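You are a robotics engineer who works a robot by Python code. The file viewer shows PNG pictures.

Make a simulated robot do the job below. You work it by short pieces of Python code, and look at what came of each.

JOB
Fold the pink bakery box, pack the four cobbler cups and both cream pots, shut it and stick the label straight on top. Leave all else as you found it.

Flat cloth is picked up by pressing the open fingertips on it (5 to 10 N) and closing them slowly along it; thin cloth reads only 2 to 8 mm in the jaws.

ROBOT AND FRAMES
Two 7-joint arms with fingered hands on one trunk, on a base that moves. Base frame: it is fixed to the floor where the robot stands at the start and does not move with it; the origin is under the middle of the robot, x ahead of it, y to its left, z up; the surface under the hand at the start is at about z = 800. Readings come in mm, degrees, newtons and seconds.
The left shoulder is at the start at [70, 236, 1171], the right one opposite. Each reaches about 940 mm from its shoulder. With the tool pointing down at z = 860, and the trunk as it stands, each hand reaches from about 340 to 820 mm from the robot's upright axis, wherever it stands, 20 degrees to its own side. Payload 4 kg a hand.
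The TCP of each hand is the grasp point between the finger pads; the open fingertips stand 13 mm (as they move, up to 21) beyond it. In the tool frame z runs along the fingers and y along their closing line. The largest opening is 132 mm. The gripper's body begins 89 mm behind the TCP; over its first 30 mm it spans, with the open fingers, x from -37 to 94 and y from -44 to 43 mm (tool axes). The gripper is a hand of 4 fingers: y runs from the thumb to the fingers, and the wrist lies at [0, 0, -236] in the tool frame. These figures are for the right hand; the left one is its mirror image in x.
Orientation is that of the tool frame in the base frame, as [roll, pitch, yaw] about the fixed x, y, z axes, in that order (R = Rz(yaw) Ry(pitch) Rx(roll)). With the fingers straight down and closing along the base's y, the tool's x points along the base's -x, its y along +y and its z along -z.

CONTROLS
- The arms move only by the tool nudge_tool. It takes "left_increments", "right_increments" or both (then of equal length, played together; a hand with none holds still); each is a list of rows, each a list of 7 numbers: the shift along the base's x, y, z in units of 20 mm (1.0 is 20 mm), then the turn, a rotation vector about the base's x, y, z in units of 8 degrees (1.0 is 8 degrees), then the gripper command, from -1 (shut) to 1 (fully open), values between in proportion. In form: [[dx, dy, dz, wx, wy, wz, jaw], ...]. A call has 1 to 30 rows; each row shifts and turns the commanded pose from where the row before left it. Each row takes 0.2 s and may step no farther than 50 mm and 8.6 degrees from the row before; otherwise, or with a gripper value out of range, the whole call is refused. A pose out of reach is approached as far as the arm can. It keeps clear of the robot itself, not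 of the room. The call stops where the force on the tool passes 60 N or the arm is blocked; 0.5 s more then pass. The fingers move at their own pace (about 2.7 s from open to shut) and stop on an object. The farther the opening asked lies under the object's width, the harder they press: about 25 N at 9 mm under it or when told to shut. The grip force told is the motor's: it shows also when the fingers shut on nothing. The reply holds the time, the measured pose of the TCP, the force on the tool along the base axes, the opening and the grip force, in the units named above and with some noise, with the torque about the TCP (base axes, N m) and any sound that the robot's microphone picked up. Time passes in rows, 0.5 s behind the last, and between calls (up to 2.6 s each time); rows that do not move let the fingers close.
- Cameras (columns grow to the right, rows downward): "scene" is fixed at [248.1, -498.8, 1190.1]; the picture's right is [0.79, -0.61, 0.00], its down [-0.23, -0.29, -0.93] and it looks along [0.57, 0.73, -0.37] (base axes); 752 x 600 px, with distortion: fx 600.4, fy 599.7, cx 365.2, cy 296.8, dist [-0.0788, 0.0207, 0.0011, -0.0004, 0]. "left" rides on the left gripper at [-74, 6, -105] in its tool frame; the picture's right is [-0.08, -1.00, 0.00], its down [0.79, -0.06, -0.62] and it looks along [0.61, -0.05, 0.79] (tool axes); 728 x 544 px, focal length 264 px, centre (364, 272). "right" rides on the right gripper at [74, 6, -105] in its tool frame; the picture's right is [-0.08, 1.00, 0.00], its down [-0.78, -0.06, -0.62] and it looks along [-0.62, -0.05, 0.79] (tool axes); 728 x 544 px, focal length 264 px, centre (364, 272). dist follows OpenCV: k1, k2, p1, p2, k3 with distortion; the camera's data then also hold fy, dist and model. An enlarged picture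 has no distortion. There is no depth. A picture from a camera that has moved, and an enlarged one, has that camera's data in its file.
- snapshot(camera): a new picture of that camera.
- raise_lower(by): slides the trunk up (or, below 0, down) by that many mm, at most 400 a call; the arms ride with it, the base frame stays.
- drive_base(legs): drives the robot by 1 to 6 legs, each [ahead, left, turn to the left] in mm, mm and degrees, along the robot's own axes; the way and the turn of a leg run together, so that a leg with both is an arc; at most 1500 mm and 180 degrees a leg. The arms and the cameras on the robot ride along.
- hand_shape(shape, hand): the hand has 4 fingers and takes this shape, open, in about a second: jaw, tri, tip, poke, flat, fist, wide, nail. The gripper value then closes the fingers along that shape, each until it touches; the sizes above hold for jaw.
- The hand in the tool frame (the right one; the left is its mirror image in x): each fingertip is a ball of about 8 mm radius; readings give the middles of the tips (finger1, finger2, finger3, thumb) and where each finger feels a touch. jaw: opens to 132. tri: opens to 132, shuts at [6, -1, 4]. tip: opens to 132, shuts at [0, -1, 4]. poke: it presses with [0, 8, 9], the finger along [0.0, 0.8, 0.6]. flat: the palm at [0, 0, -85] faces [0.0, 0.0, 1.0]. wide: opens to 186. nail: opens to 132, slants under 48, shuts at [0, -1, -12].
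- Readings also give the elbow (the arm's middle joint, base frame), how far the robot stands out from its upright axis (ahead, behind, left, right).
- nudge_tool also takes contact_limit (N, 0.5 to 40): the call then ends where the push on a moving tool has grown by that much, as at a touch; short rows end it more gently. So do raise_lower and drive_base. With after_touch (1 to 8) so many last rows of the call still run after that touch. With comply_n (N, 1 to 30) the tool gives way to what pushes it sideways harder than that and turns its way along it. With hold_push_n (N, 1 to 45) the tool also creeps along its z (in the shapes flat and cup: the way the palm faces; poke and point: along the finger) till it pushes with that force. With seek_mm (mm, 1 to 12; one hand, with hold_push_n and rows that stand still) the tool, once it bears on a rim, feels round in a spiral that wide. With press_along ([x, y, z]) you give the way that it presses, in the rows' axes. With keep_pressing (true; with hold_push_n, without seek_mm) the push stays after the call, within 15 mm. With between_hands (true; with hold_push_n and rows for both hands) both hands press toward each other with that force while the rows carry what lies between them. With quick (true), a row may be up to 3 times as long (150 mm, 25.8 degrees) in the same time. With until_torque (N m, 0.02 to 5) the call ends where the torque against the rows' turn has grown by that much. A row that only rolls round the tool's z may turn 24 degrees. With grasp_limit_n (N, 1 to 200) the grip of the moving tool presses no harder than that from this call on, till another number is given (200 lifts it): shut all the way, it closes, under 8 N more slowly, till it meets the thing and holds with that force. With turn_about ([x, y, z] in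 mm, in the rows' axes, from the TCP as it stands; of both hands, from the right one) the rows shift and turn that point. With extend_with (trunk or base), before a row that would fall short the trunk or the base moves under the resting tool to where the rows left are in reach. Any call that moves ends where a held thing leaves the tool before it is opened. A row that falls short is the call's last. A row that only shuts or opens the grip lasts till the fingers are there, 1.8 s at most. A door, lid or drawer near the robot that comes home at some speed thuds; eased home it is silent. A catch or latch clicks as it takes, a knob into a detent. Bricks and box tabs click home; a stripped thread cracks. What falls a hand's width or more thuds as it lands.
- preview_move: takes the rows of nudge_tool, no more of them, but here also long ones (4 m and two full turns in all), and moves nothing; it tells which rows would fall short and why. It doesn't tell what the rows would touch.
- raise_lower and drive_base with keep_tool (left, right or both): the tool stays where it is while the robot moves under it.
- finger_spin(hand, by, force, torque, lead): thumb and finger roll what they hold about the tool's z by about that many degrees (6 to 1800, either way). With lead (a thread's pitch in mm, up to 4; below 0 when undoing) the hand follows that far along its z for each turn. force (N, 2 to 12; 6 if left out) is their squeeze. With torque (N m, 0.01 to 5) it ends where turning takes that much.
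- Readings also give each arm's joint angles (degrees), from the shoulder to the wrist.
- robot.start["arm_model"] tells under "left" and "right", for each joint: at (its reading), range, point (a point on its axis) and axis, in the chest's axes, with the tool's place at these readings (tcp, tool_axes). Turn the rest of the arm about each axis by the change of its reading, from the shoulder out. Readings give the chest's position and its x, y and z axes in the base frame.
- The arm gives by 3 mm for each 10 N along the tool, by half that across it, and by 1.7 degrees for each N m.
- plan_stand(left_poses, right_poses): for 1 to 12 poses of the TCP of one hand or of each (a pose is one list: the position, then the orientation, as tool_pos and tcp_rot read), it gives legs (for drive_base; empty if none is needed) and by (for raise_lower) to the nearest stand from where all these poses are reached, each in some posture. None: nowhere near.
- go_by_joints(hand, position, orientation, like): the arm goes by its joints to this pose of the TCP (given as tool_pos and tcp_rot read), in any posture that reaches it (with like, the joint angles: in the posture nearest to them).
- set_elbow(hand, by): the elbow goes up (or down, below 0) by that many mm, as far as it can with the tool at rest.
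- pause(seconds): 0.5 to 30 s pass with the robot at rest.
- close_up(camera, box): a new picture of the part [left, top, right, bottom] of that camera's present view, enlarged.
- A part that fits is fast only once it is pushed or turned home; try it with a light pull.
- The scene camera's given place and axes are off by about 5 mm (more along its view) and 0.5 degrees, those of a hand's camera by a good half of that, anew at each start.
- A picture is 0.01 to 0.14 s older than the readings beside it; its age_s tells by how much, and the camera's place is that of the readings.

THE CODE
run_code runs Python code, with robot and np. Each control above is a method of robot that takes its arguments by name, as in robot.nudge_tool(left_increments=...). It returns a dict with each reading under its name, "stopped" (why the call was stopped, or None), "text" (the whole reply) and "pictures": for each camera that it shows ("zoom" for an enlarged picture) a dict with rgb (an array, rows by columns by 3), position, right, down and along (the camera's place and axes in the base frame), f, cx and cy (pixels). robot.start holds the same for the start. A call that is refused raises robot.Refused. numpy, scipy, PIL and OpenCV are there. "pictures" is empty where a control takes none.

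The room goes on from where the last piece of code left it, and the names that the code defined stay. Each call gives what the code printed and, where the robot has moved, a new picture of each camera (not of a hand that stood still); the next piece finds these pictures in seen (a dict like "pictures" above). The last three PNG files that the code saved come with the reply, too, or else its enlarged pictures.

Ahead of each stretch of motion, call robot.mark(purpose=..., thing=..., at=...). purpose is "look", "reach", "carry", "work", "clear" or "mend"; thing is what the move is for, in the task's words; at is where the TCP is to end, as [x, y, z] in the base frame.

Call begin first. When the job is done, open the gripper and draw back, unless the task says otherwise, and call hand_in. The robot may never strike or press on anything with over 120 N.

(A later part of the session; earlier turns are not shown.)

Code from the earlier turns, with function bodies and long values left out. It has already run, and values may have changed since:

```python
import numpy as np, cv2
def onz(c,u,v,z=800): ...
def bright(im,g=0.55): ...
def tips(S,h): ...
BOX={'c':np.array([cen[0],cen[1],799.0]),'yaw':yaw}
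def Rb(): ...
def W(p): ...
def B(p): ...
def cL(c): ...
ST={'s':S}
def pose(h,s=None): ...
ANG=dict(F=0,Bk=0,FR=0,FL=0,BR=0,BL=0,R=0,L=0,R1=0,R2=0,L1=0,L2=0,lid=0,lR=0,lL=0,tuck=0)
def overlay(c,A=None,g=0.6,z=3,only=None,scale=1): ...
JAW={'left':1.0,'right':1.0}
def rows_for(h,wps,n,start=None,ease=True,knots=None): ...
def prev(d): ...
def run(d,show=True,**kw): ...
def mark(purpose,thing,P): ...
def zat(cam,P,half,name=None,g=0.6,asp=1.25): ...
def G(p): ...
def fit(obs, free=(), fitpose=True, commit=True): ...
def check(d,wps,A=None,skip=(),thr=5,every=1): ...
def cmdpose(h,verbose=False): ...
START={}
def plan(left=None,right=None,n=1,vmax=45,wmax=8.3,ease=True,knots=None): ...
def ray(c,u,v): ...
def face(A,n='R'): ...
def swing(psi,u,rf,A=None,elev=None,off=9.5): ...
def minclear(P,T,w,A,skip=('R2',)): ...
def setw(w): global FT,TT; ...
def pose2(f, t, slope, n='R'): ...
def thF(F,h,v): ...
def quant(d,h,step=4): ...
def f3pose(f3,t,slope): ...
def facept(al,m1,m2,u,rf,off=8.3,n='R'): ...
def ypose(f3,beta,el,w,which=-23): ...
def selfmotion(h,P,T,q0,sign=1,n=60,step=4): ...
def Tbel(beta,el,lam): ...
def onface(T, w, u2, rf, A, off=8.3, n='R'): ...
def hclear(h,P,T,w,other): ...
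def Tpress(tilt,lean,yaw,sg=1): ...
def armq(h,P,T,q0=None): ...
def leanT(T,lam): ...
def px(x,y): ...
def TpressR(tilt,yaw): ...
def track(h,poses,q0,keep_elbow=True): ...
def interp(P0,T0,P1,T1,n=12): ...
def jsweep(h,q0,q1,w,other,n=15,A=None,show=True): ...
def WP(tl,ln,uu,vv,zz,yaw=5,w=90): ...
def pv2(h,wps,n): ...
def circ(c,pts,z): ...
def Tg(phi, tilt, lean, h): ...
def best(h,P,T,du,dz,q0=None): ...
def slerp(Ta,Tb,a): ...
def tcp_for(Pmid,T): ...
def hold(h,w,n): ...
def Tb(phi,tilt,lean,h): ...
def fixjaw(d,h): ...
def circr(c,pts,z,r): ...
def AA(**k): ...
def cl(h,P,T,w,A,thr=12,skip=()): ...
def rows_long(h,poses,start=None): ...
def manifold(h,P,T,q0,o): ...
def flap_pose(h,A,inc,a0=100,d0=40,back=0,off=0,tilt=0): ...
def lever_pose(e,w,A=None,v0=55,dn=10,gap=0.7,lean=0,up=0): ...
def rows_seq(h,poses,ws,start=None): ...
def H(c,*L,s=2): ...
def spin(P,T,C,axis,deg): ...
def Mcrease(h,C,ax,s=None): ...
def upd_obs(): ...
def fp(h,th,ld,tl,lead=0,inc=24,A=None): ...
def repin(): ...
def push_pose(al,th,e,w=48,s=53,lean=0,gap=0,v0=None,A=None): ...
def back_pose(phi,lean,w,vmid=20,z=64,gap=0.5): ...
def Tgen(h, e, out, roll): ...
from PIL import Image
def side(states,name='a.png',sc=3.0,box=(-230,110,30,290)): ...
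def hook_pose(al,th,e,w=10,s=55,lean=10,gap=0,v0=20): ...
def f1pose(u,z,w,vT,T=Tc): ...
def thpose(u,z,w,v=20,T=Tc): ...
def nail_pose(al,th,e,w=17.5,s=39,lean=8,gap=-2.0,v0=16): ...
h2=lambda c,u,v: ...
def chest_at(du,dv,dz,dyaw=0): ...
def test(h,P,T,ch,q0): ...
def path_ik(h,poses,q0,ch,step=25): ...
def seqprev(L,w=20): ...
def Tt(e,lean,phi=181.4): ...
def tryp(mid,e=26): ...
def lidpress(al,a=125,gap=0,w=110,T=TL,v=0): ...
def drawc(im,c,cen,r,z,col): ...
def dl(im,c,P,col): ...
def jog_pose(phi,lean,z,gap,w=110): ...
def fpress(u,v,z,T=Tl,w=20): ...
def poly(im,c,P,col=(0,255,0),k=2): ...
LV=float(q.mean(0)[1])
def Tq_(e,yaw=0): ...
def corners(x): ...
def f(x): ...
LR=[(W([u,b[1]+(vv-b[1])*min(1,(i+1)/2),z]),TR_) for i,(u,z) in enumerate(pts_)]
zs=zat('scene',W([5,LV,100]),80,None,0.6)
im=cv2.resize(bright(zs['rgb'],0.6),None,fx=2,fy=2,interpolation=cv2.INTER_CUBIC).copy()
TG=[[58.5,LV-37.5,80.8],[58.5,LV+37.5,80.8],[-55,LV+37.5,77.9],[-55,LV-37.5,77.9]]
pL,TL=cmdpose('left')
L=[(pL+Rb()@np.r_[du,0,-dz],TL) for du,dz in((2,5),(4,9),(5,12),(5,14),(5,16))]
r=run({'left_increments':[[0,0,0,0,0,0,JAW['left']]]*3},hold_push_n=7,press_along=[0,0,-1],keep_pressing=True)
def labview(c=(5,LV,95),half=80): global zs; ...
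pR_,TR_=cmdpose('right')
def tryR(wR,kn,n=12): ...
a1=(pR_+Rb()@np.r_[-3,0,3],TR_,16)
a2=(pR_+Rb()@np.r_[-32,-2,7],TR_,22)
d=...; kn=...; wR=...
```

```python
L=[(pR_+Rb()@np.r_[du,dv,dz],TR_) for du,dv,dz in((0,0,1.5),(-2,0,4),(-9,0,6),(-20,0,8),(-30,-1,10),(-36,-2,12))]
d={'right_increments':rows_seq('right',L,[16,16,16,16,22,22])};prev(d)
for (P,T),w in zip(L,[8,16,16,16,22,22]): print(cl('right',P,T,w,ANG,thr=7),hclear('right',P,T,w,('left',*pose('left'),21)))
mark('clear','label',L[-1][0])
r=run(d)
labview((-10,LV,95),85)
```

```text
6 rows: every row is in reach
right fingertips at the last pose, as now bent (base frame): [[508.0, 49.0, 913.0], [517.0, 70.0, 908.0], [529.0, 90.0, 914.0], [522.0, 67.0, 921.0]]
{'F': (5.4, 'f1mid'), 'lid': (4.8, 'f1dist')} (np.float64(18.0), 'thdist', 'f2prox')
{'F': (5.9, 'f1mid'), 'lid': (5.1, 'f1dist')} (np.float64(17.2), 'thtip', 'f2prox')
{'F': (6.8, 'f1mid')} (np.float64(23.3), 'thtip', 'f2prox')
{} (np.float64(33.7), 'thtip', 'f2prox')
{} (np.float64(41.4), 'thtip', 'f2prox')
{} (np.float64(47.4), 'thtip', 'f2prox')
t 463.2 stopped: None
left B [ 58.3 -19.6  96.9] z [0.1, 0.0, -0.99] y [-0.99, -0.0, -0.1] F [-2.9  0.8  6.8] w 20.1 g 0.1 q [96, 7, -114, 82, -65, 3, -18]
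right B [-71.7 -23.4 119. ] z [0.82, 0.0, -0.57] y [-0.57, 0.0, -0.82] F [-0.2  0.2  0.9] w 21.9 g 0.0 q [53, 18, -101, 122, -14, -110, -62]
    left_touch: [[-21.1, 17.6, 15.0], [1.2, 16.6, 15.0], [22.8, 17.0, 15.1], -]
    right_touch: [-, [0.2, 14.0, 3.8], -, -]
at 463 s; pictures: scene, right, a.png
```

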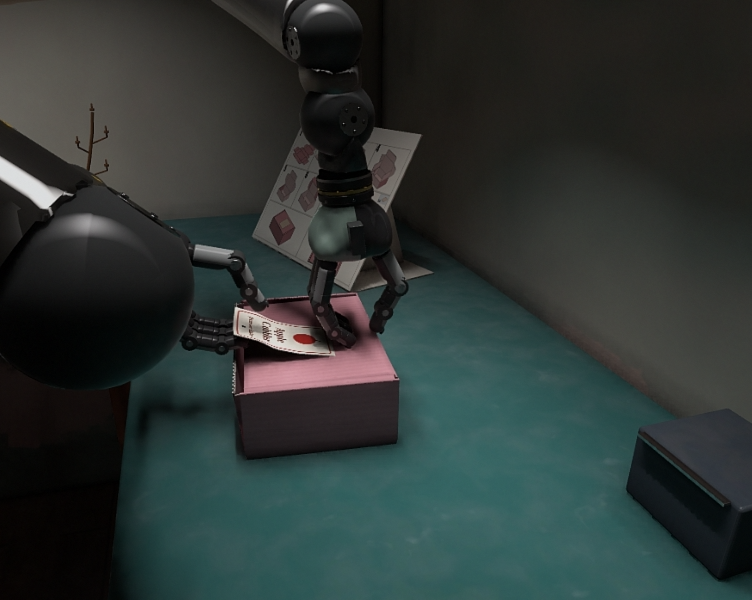

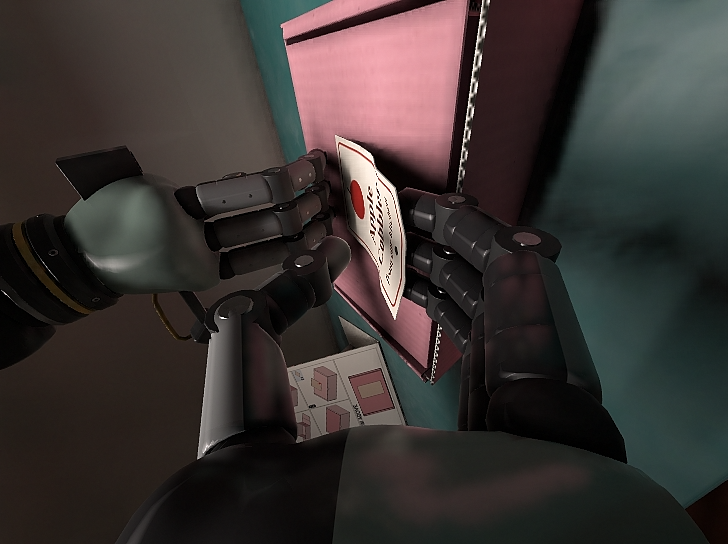

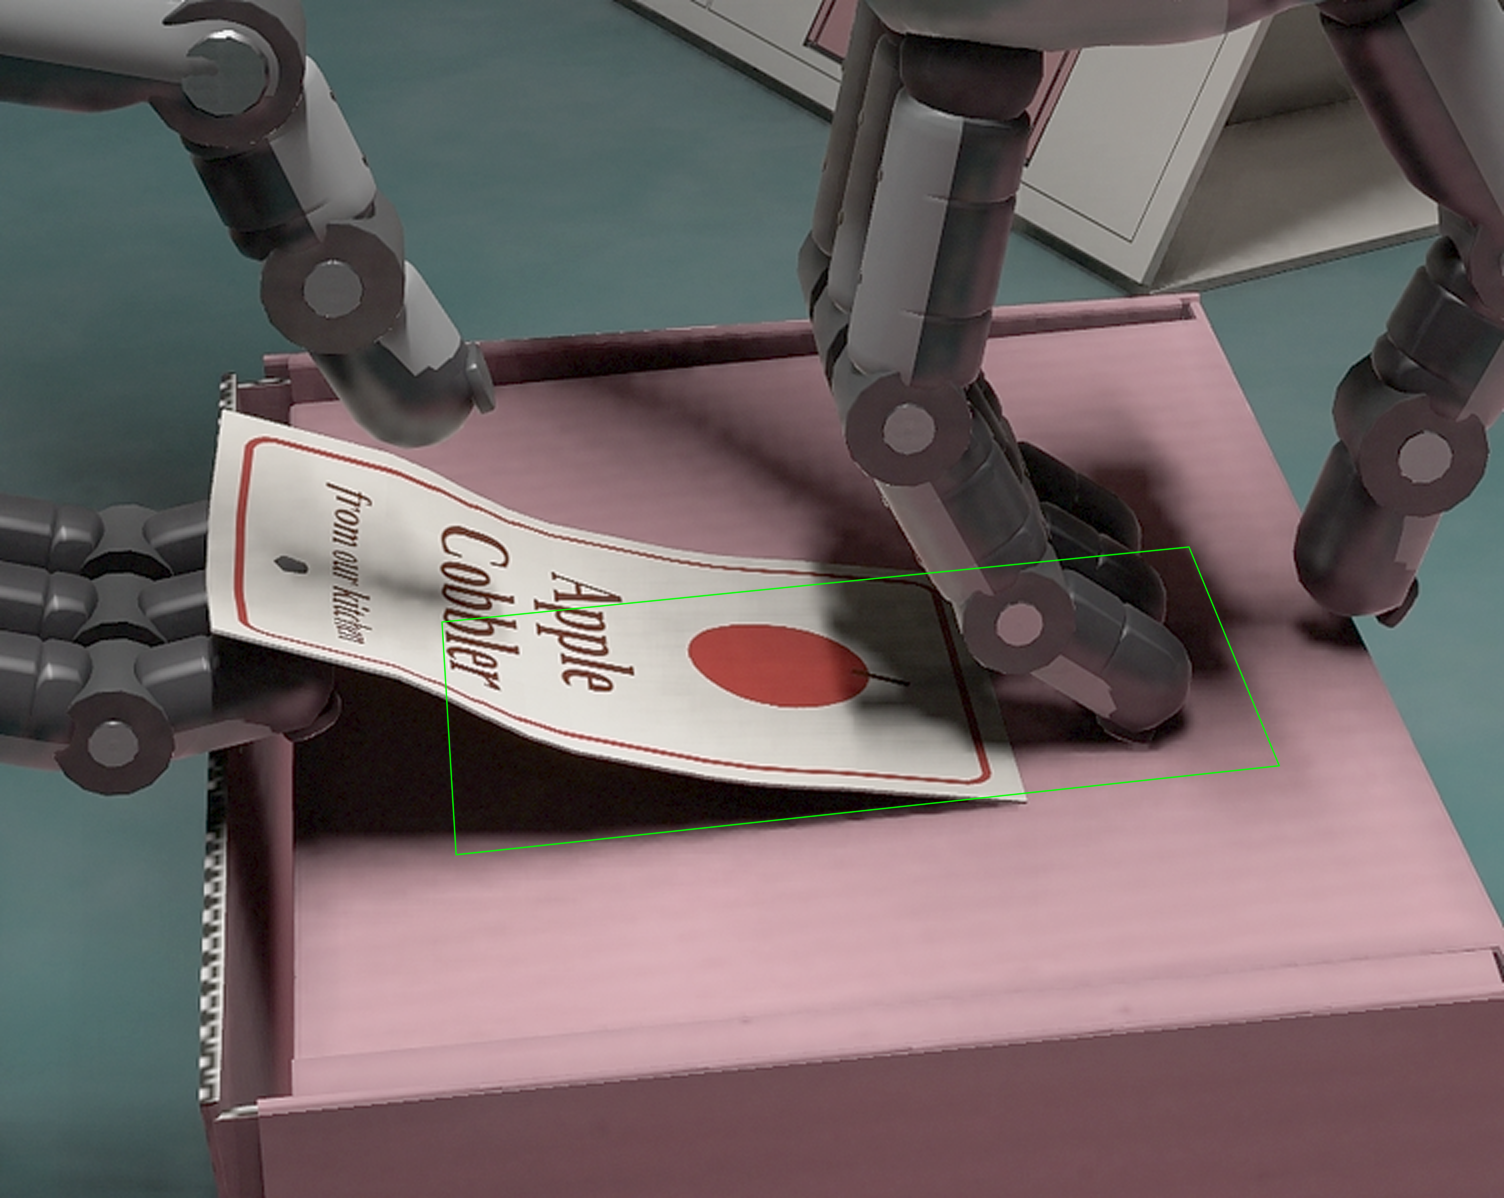

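```python
print(r['text'])
tp=tips(ST['s'],'right');print(B(tp).round(1))
z1=zat('right',tp[1]+[0,0,6],30,'z1.png',0.6)
z2=zat('scene',tp[1]+[0,0,4],32,'z2.png',0.5)
pl=robot.snapshot(camera='left')['pictures']['left'];cl_=cL(pl)
Image.fromarray(overlay(cl_,ANG,scale=2,only=('lid',),z=0)).save('b.png')
```

```text
clock: 463.2
left_tool_pos: [634.5, 14.8, 896.9]
left_tcp_rot: [-174.2, 0.0, -117.0]
left_wrist_force: [-2.2, 2.0, 6.8]
left_still pressing with: 7
left_torque: [-0.01, 0.19, -0.05]
left_gripper_width: 20.1
left_gripper_force: 0.1
left_shape: jaw
left_fingertips: [[-23.1, 17.7, 5.1], [0.3, 17.8, 5.4], [23.3, 18.3, 5.2], [0.1, -19.8, 3.0]]
left_touch: [[-21.1, 17.6, 15.0], [1.2, 16.6, 15.0], [22.8, 17.0, 15.1], -]
left_joint angles: [95.5, 6.6, -114.5, 82.2, -65.1, 2.8, -18.5]
left_elbow: [590.3, 293.4, 1312.3]
right_tool_pos: [517.0, 70.5, 919.0]
right_tcp_rot: [-125.0, 0.3, -117.1]
right_wrist_force: [-0.1, 0.3, 0.9]
right_torque: [0.02, 0.0, -0.01]
right_gripper_width: 21.9
right_gripper_force: 0.0
right_shape: jaw
right_fingertips: [[23.4, 19.2, 5.1], [-0.1, 21.6, 5.6], [-23.1, 19.4, 5.3], [0.1, -19.7, 3.0]]
right_touch: [-, [0.2, 14.0, 3.8], -, -]
right_joint angles: [52.8, 17.8, -101.4, 122.2, -14.1, -109.7, -62.2]
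right_elbow: [304.6, -196.4, 1084.3]
right joints allow a turn about the tool's z of: [260.0, -120.0]
trunk travel left (down, up): [-773.0, 167.0]
robot x, y, heading: [110.3, 219.8, -21.9]
stands out: [624.0, 288.0, 323.0, 381.0]
chest position: [112.1, 218.6, 1292.9]
chest axes: [[0.9268, -0.3754, -0.0026], [0.3754, 0.9269, 0.0], [0.0024, -0.001, 1.0]]
[[-78.5 -46.7 100.2]
 [-79.5 -23.2  98.1]
 [-78.4  -0.2 100.2]
 [-57.9 -23.6 133.4]]
at 463 s; pictures: z1.png, z2.png, b.png
```

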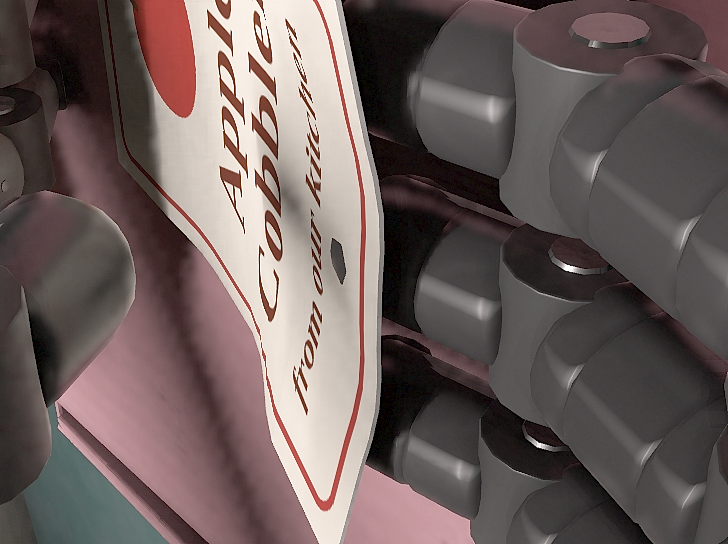

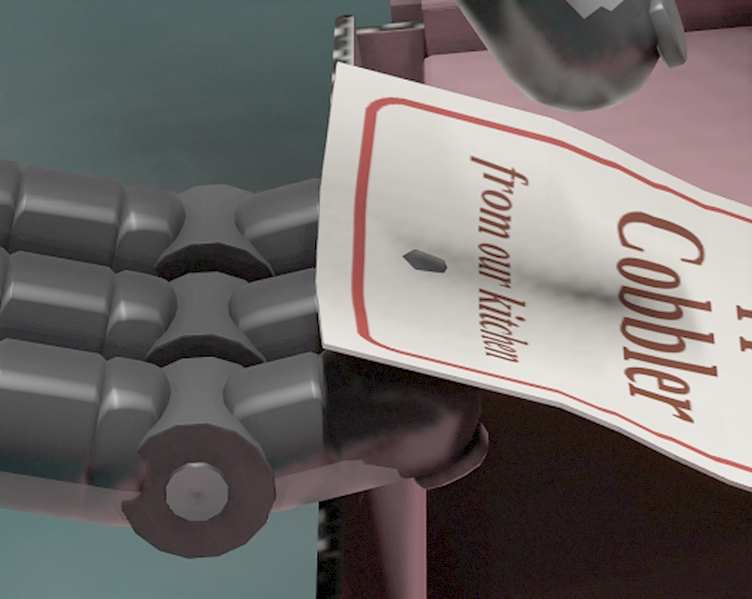

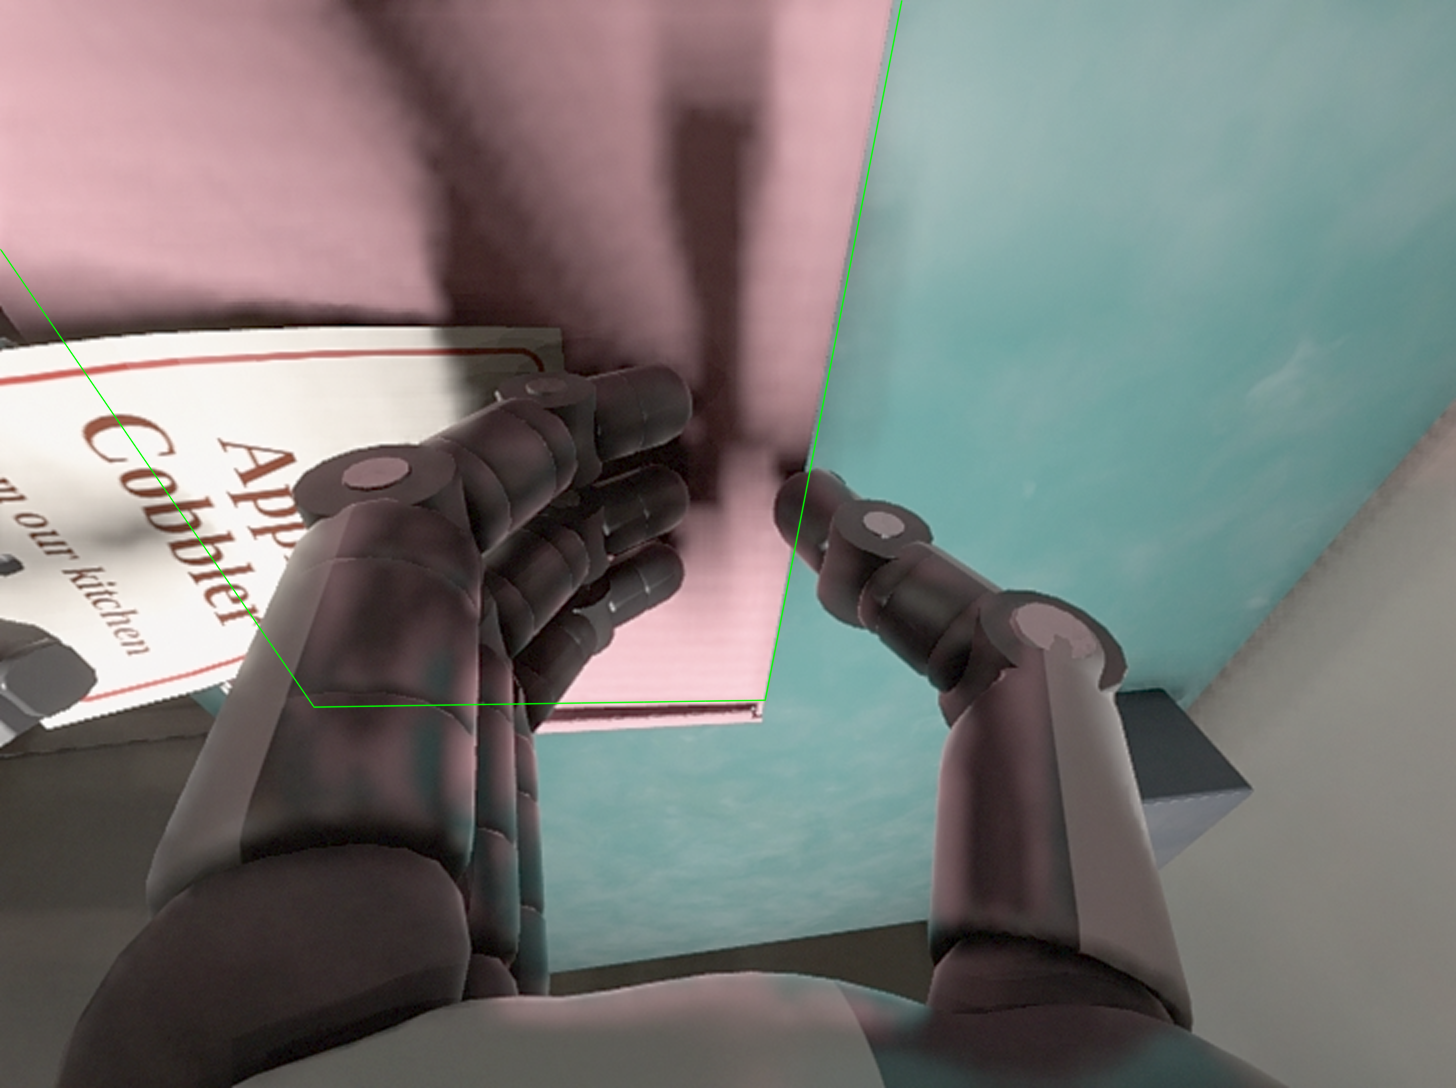

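```python
b0=dict(BOX)
obs=H(zs,('F',(-156.7,119.9,0),222,376),('F',(-156.7,-119.9,0),201,1100),('R',(-80,-200,0),219,1119),('lid',(309.5,112.4,0),290,405),('lid',(157.2,112.4,0),1196,319),('lid',(157.2,-112.4,0),1497,946))
fit(obs,(),commit=True);print((BOX['c']-b0['c'])@Rb(),BOX['yaw']-b0['yaw'])
print('far right',B(onz(*h2(zs,1026,800),880.6)).round(1),'far left (left cam)',B(onz(*h2(cl_,561,329),880.6)).round(1))
pR_,TR_=cmdpose('right');P,T=pose('right');print(B(pR_),B(P))
BT=np.r_[0,14,3.8];print('bond',B(P+T@BT))
def bondpose(u,z,e,lean=0,v=None,bt=BT):
    T=Tb(180,-(90-e),lean,'right');return W([u,vb if v is None else v,z])-T@bt,T
vb=B(pR_+TR_@BT)[1]
for e in(45,55,63,70):
  for lean in(0,6):
    L=[bondpose(-38,99,35),bondpose(-37,96,(35+e)/2,lean/2),bondpose(-35,94,e,lean),bondpose(-60,94,e,lean)]
    print(e,lean,seqprev(L,22).split('\n')[0][:200])
```

```text
centre(table frame) [-27.7  -6.8] yaw -26.9 {} res [0.6 1.9 1.7 1.4 0.7 0.7]
[-3.8 -1.   0. ] 0.15120298151165912
far right [ 26.1 -60.4  80.6] far left (left cam) [26.5 15.6 80.6]
[-67.8 -22.5 118. ] [-67.9 -22.2 119. ]
bond [-72.8 -22.1 105.4]
45 0 every row is in reach
45 6 every row is in reach
55 0 every row is in reach
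55 6 every row is in reach
63 0 every row is in reach
63 6 every row is in reach
70 0 every row is in reach
70 6 every row is in reach
at 463 s; pictures: scene
```

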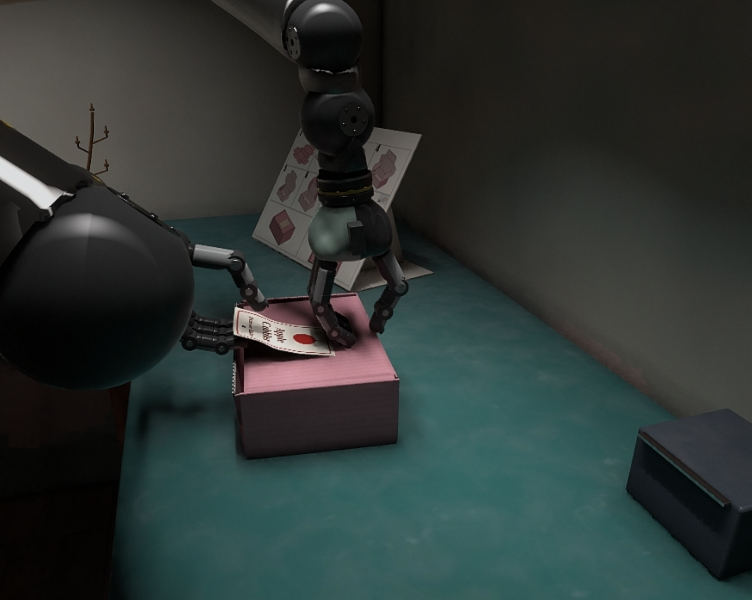

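```python
pR_,TR_=cmdpose('right');pL,TL=cmdpose('left')
bc=B(pR_+TR_@BT);print(bc)
vb=bc[1]+2.1
Tl3=Tb(180,5,0,'left');WL=38
Pl3=fpress(47,LV,80.5+9,Tl3,WL)
b1=(bc[0]+31.2,bc[2]-2.5)
LR=[bondpose(bc[0]+(b1[0]-bc[0])*a,bc[2]+(b1[1]-bc[2])*a,35,v=bc[1]+(vb-bc[1])*a) for a in(0,0.1,0.35,0.65,0.9,1)]
LLs=[(pL+[0,0,6],TL),(pL+[0,0,13],slerp(TL,Tl3,0.15))]+[((pL+[0,0,13])*(1-a)+Pl3*a,slerp(TL,Tl3,0.15+0.85*a)) for a in(0.3,0.6,0.85,1)]
wsL=[20,20,26,32,38,38]
for (P,T),(P2,T2),w in zip(LR,LLs,wsL): print(B(P).round(0),cl('right',P,T,22,ANG,thr=6),B(P2).round(0),cl('left',P2,T2,w,ANG,thr=9),hclear('right',P,T,22,('left',P2,T2,w)))
Pp3=Pl3-[0,0,9.5];print('pressing',cl('left',Pp3,Tl3,WL,ANG,thr=9))
for u,z,e in((-40.5,100.5,45),(-39,98.5,55),(-37.5,97.5,63),(-36,97,68)):
    P,T=bondpose(u,z,e);print(e,B(P).round(0),cl('right',P,T,22,ANG,thr=6),hclear('right',P,T,22,('left',Pp3,Tl3,WL)))
d={'right_increments':rows_seq('right',LR,[22]*6),'left_increments':rows_seq('left',LLs,wsL)};fixjaw(d,'right');prev(d)
```

```text
[-72.7 -22.4 104.4]
[-68. -22. 118.] {} [ 63. -19.  99.] {'lid': (3.6, 'f3tip')} (np.float64(47.2), 'thtip', 'f2prox')
[-65. -22. 118.] {} [ 63. -19. 106.] {} (np.float64(46.2), 'thtip', 'f2prox')
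[-57. -22. 117.] {} [ 67. -20. 105.] {} (np.float64(43.6), 'thtip', 'f2prox')
[-48. -21. 116.] {} [ 71. -20. 103.] {} (np.float64(39.9), 'thtip', 'f2prox')
[-40. -21. 116.] {} [ 74. -20. 102.] {} (np.float64(36.8), 'thtip', 'f2prox')
[-37. -20. 116.] {} [ 76. -20. 101.] {} (np.float64(37.0), 'thtip', 'f2prox')
pressing {'lid': (0.4, 'f1tip')}
45 [-33. -20. 113.] {} (np.float64(29.2), 'thdist', 'f2prox')
55 [-30. -20. 110.] {} (np.float64(20.3), 'thmid', 'f2prox')
63 [-27. -20. 107.] {} (np.float64(12.3), 'thmid', 'f2prox')
68 [-24. -20. 106.] {} (np.float64(5.9), 'thmid', 'f2prox')
6 rows: every row is in reach
left fingertips at the last pose, as now bent (base frame): [[641.0, 36.0, 898.0], [630.0, 15.0, 898.0], [620.0, -5.0, 898.0], [663.0, -2.0, 897.0]]
right fingertips at the last pose, as now bent (base frame): [[529.0, 41.0, 897.0], [540.0, 61.0, 896.0], [550.0, 82.0, 897.0], [558.0, 52.0, 930.0]]
at 463 s; pictures: scene
```

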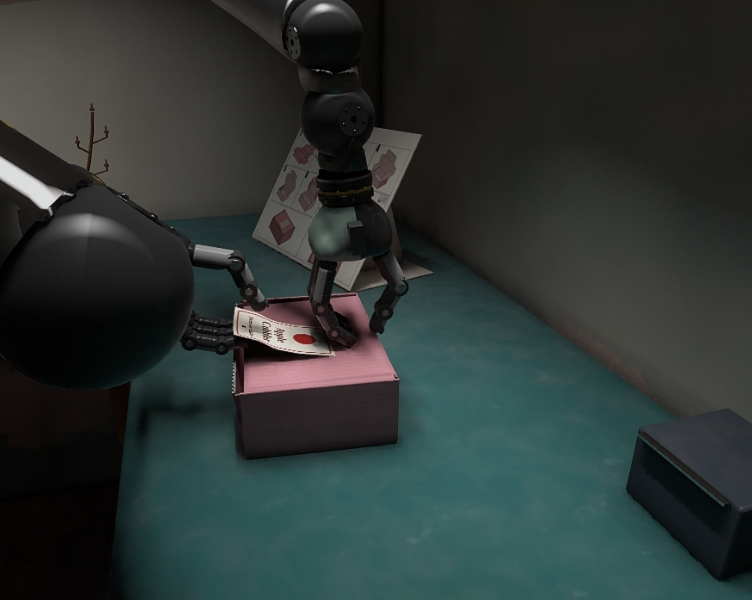

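```python
mark('mend','label',LR[-1][0])
r=run(d)
labview((0,LV,95),85)
print(B(tips(ST['s'],'left')).round(1),B(cmdpose('left')[0]))
```

```text
t 465.8 stopped: None
left B [ 77.2 -20.4 102.1] z [-0.09, -0.0, -1.0] y [-1.0, 0.0, 0.09] F [-1.2  0.2 -1. ] w 36.5 g 0.0 q [95, 0, -116, 63, -70, 20, -30]
right B [-37.1 -21.8 115.3] z [0.82, -0.0, -0.57] y [-0.57, 0.01, -0.82] F [ 0.  -0.2  0.7] w 22.0 g 0.0 q [54, 19, -99, 119, -14, -105, -64]
    right_touch: [-, [-0.1, 13.5, 3.5], -, -]
[[ 50.1   2.6  99.4]
 [ 49.3 -20.6  99.4]
 [ 49.6 -43.1  99. ]
 [106.  -20.2  95. ]] [ 76.6 -20.3 101.9]
at 466 s; pictures: scene, right, left, a.png
```

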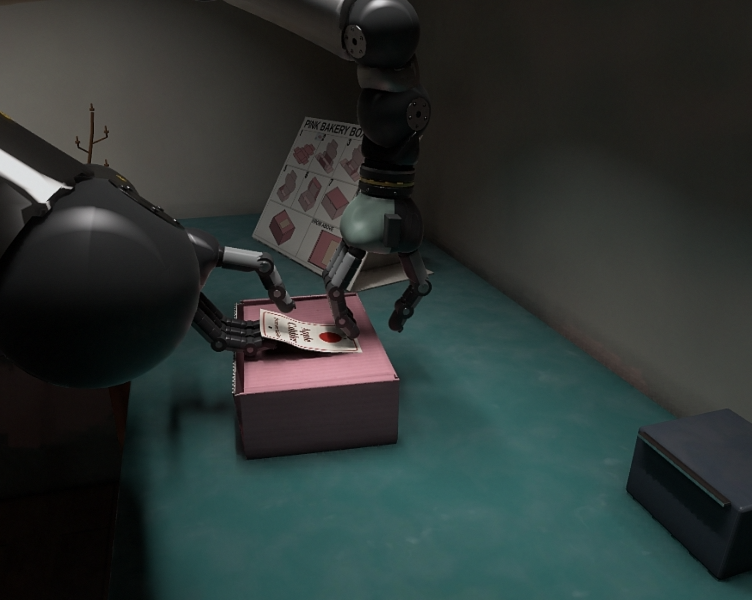

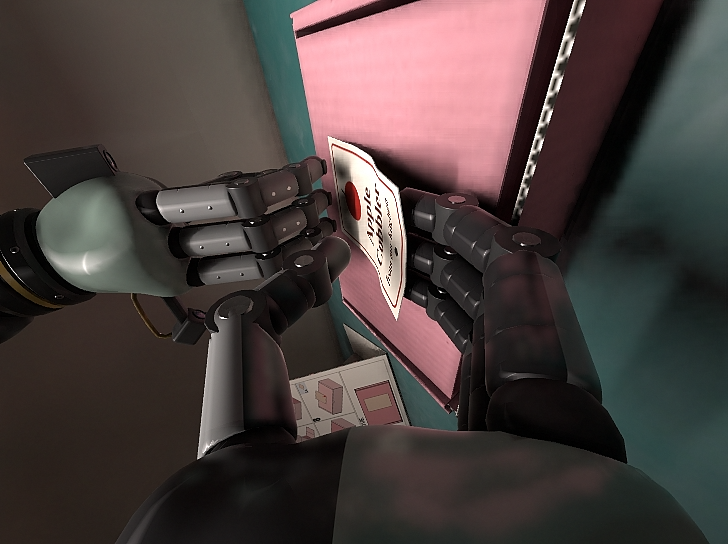

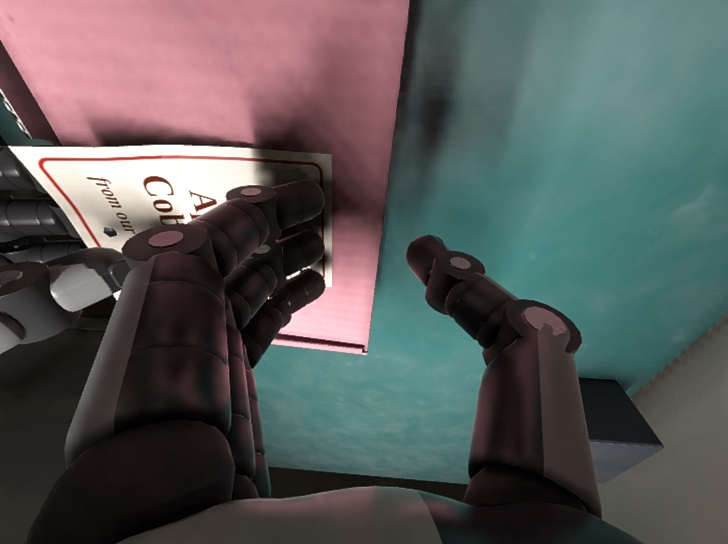

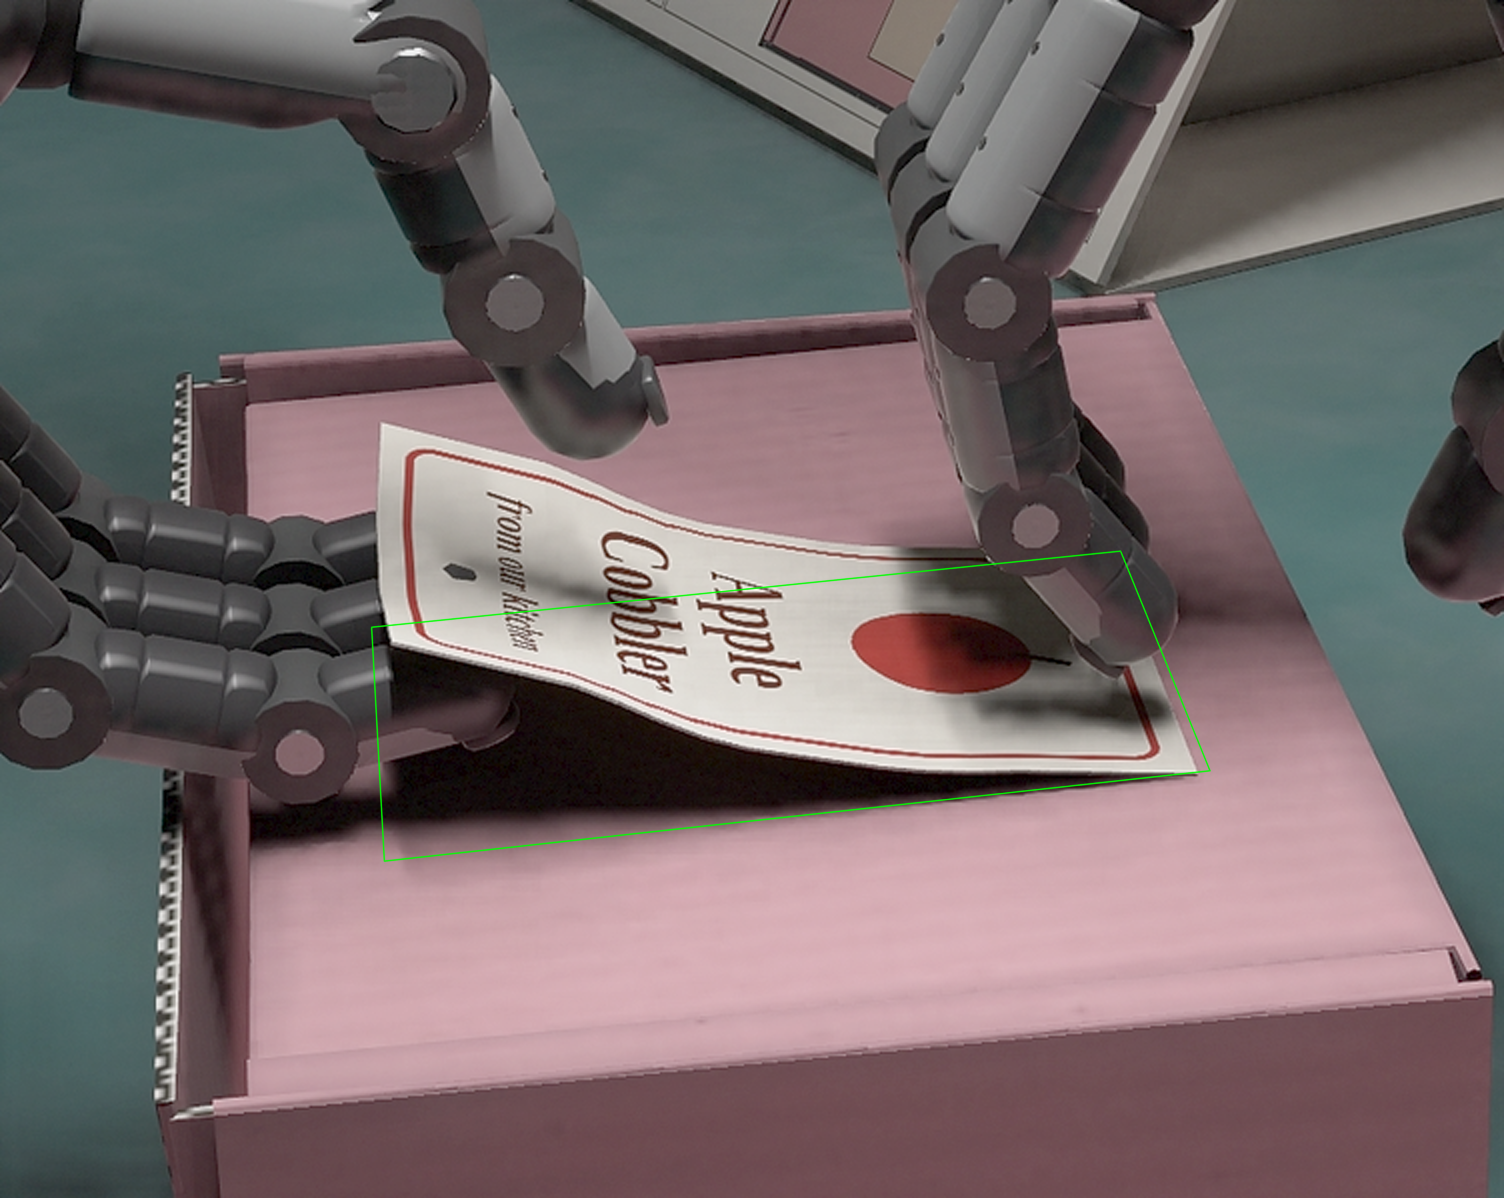

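```python
pR_,TR_=cmdpose('right');pL,TL=cmdpose('left');bc=B(pR_+TR_@BT);print(bc);vb=bc[1]+0.8
LR=[bondpose(u,z,e) for u,z,e in((-41,101,40),(-40.2,99.8,46),(-39.3,98.8,52),(-38.3,98,58),(-37.7,97.7,61))]
LLs=[(pL+Rb()@np.r_[-4*a,0,-5.5*a],TL) for a in(0.1,0.3,0.55,0.8,1)]
print(hclear('right',*LR[-1],22,('left',LLs[-1][0]-[0,0,4],TL,38)),cl('right',*LR[-1],22,ANG,thr=8))
d={'right_increments':rows_seq('right',LR,[22]*5),'left_increments':rows_seq('left',LLs,[38]*5)};fixjaw(d,'right');fixjaw(d,'left')
pv=robot.preview_move(**d)['text'].split('\n')[0];print(pv)
if 'every row is in reach' in pv:
    mark('work','label',LLs[-1][0]-[0,0,4])
    r=run(d)
    labview((0,LV,95),85)
```

```text
[-41.9 -20.2 101.9]
(np.float64(10.6), 'thmid', 'f2prox') {}
every row is in reach
t 467.3 stopped: None
left B [ 72.7 -20.   97.2] z [-0.09, -0.0, -1.0] y [-1.0, 0.01, 0.09] F [ 0.3 -0.1  0.4] w 36.5 g 0.1 q [94, 0, -116, 64, -70, 19, -30]
right B [-27.9 -19.5 106.8] z [0.48, -0.0, -0.88] y [-0.88, -0.0, -0.48] F [-0.6  0.6  0.6] w 22.0 g 0.0 q [22, 11, -56, 116, -5, -105, -114]
    right_touch: [-, [0.4, 12.4, 3.6], -, -]
at 467 s; pictures: scene, right, left, a.png
```

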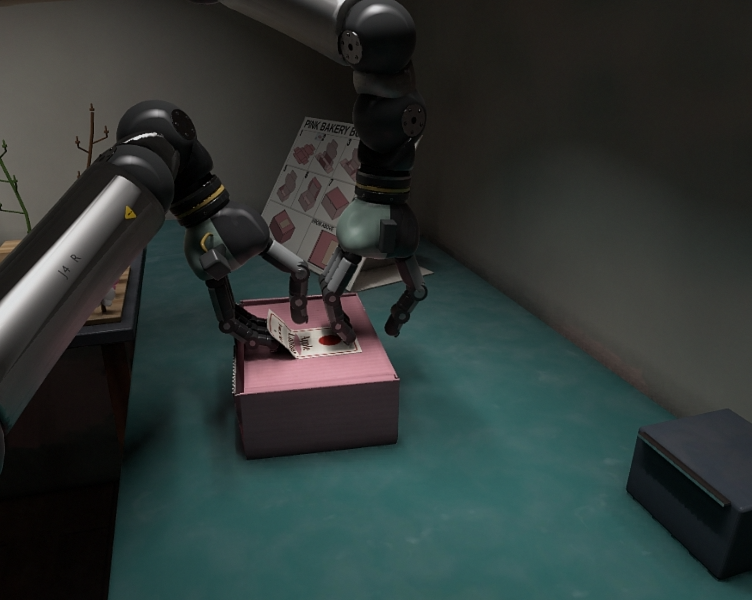

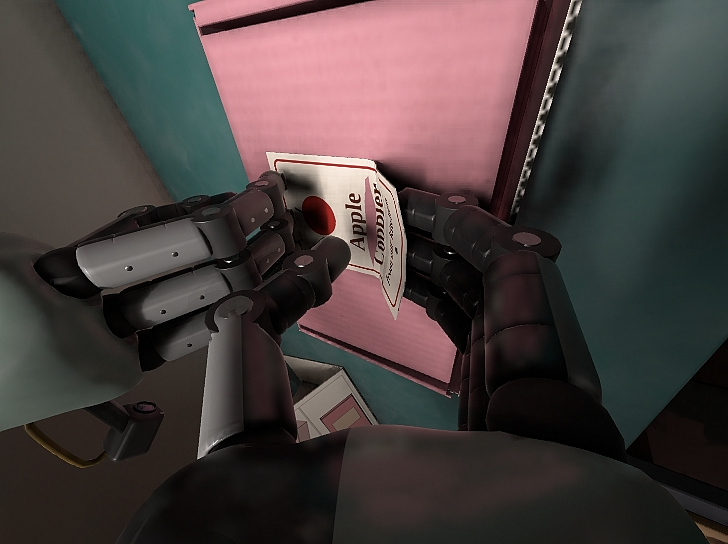

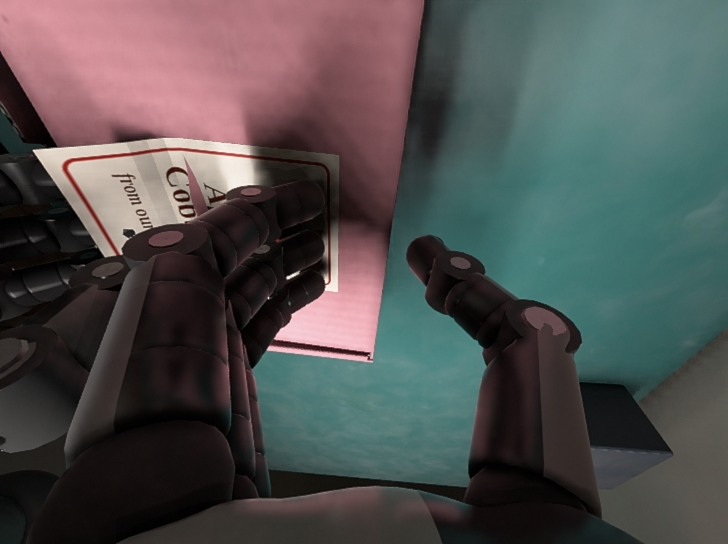

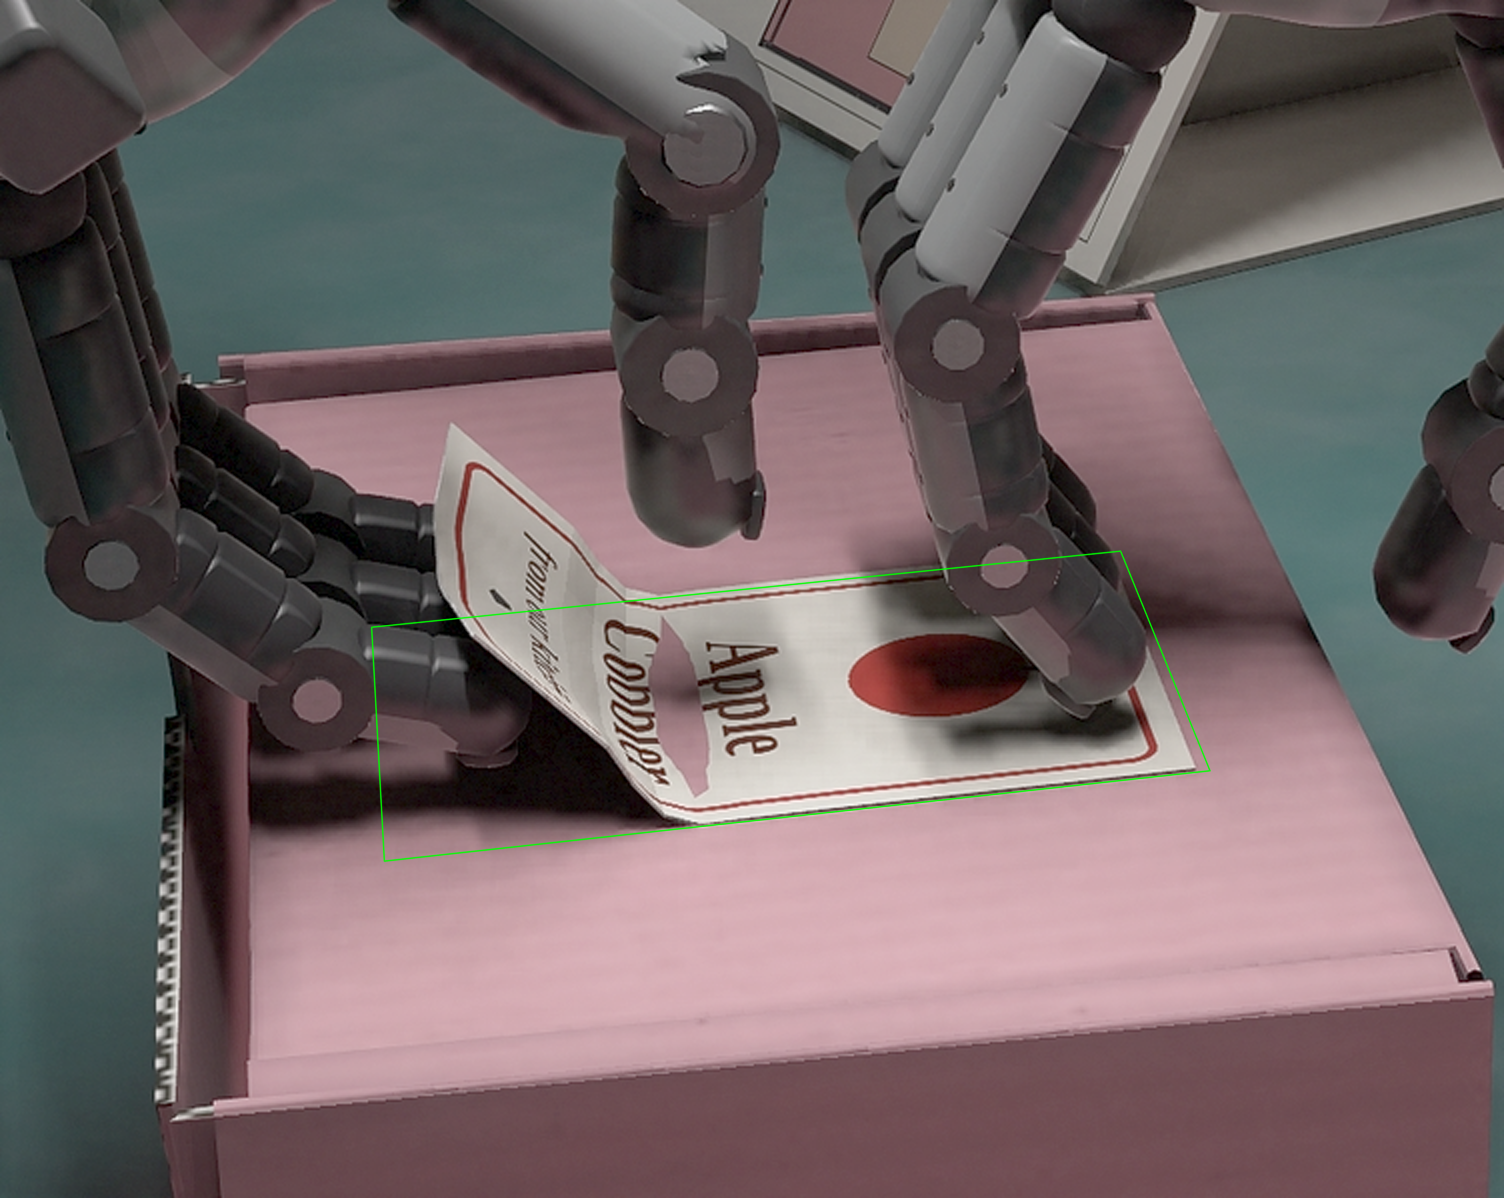

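```python
print('right elbow',G(np.array(ST['s']['right_elbow'])))
pL,TL=cmdpose('left')
L=[(pL+[0,0,-dz],TL) for dz in(3,5.5)]
d=fixjaw({'left_increments':rows_seq('left',L,[38]*2)},'left')
d['left_increments']+=[[0,0,0,0,0,0,JAW['left']]]*5
r=run(d,hold_push_n=16,press_along=[0,0,-1],keep_pressing=True)
print(r['text'][:500])
labview((0,LV,95),85)
```

```text
right elbow [-314.8 -317.2  178. ]
t 469.2 stopped: None
left B [ 73.2 -20.4  92.4] z [-0.1, 0.0, -1.0] y [-1.0, 0.01, 0.1] F [ 0.4  1.1 17.4] w 35.0 g 0.0 q [93, -1, -117, 62, -70, 20, -31]
right B [-28.2 -19.4 106.9] z [0.48, -0.0, -0.87] y [-0.87, -0.0, -0.48] F [-0.3 -0.8 -0.5] w 21.9 g 0.1 q [22, 11, -56, 116, -5, -105, -114]
    left_touch: [[-24.5, 25.5, 15.1], [-1.4, 26.6, 15.5], [22.0, 26.5, 14.4], -]
clock: 469.2
left_tool_pos: [643.7, 8.3, 892.4]
left_tcp_rot: [174.3, 0.0, -117.3]
left_wrist_force: [0.9, 0.8, 17.4]
left_mean force: [0.36, 1.62, 17.82]
left_still pressing with: 16
left_torque: [0.26, 0.42, -0.02]
left_gripper_width: 35.0
left_gripper_force: 0.0
left_shape: jaw
left_fingertips: [[-22.2, 27.2, 6.7], [0.0, 27.3, 6.2], [23.4, 27.0, 6.0], [-0.3, -29.3, 4.5]]
left_touch: [[-24.5, 25.5, 15.1], [-1.4, 26.6, 15.5], [22.0, 26.5, 14.4], -]
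left_joint angles: [93.4, -1.0, -116.9, 62.0,
at 469 s; pictures: scene, left, a.png
```

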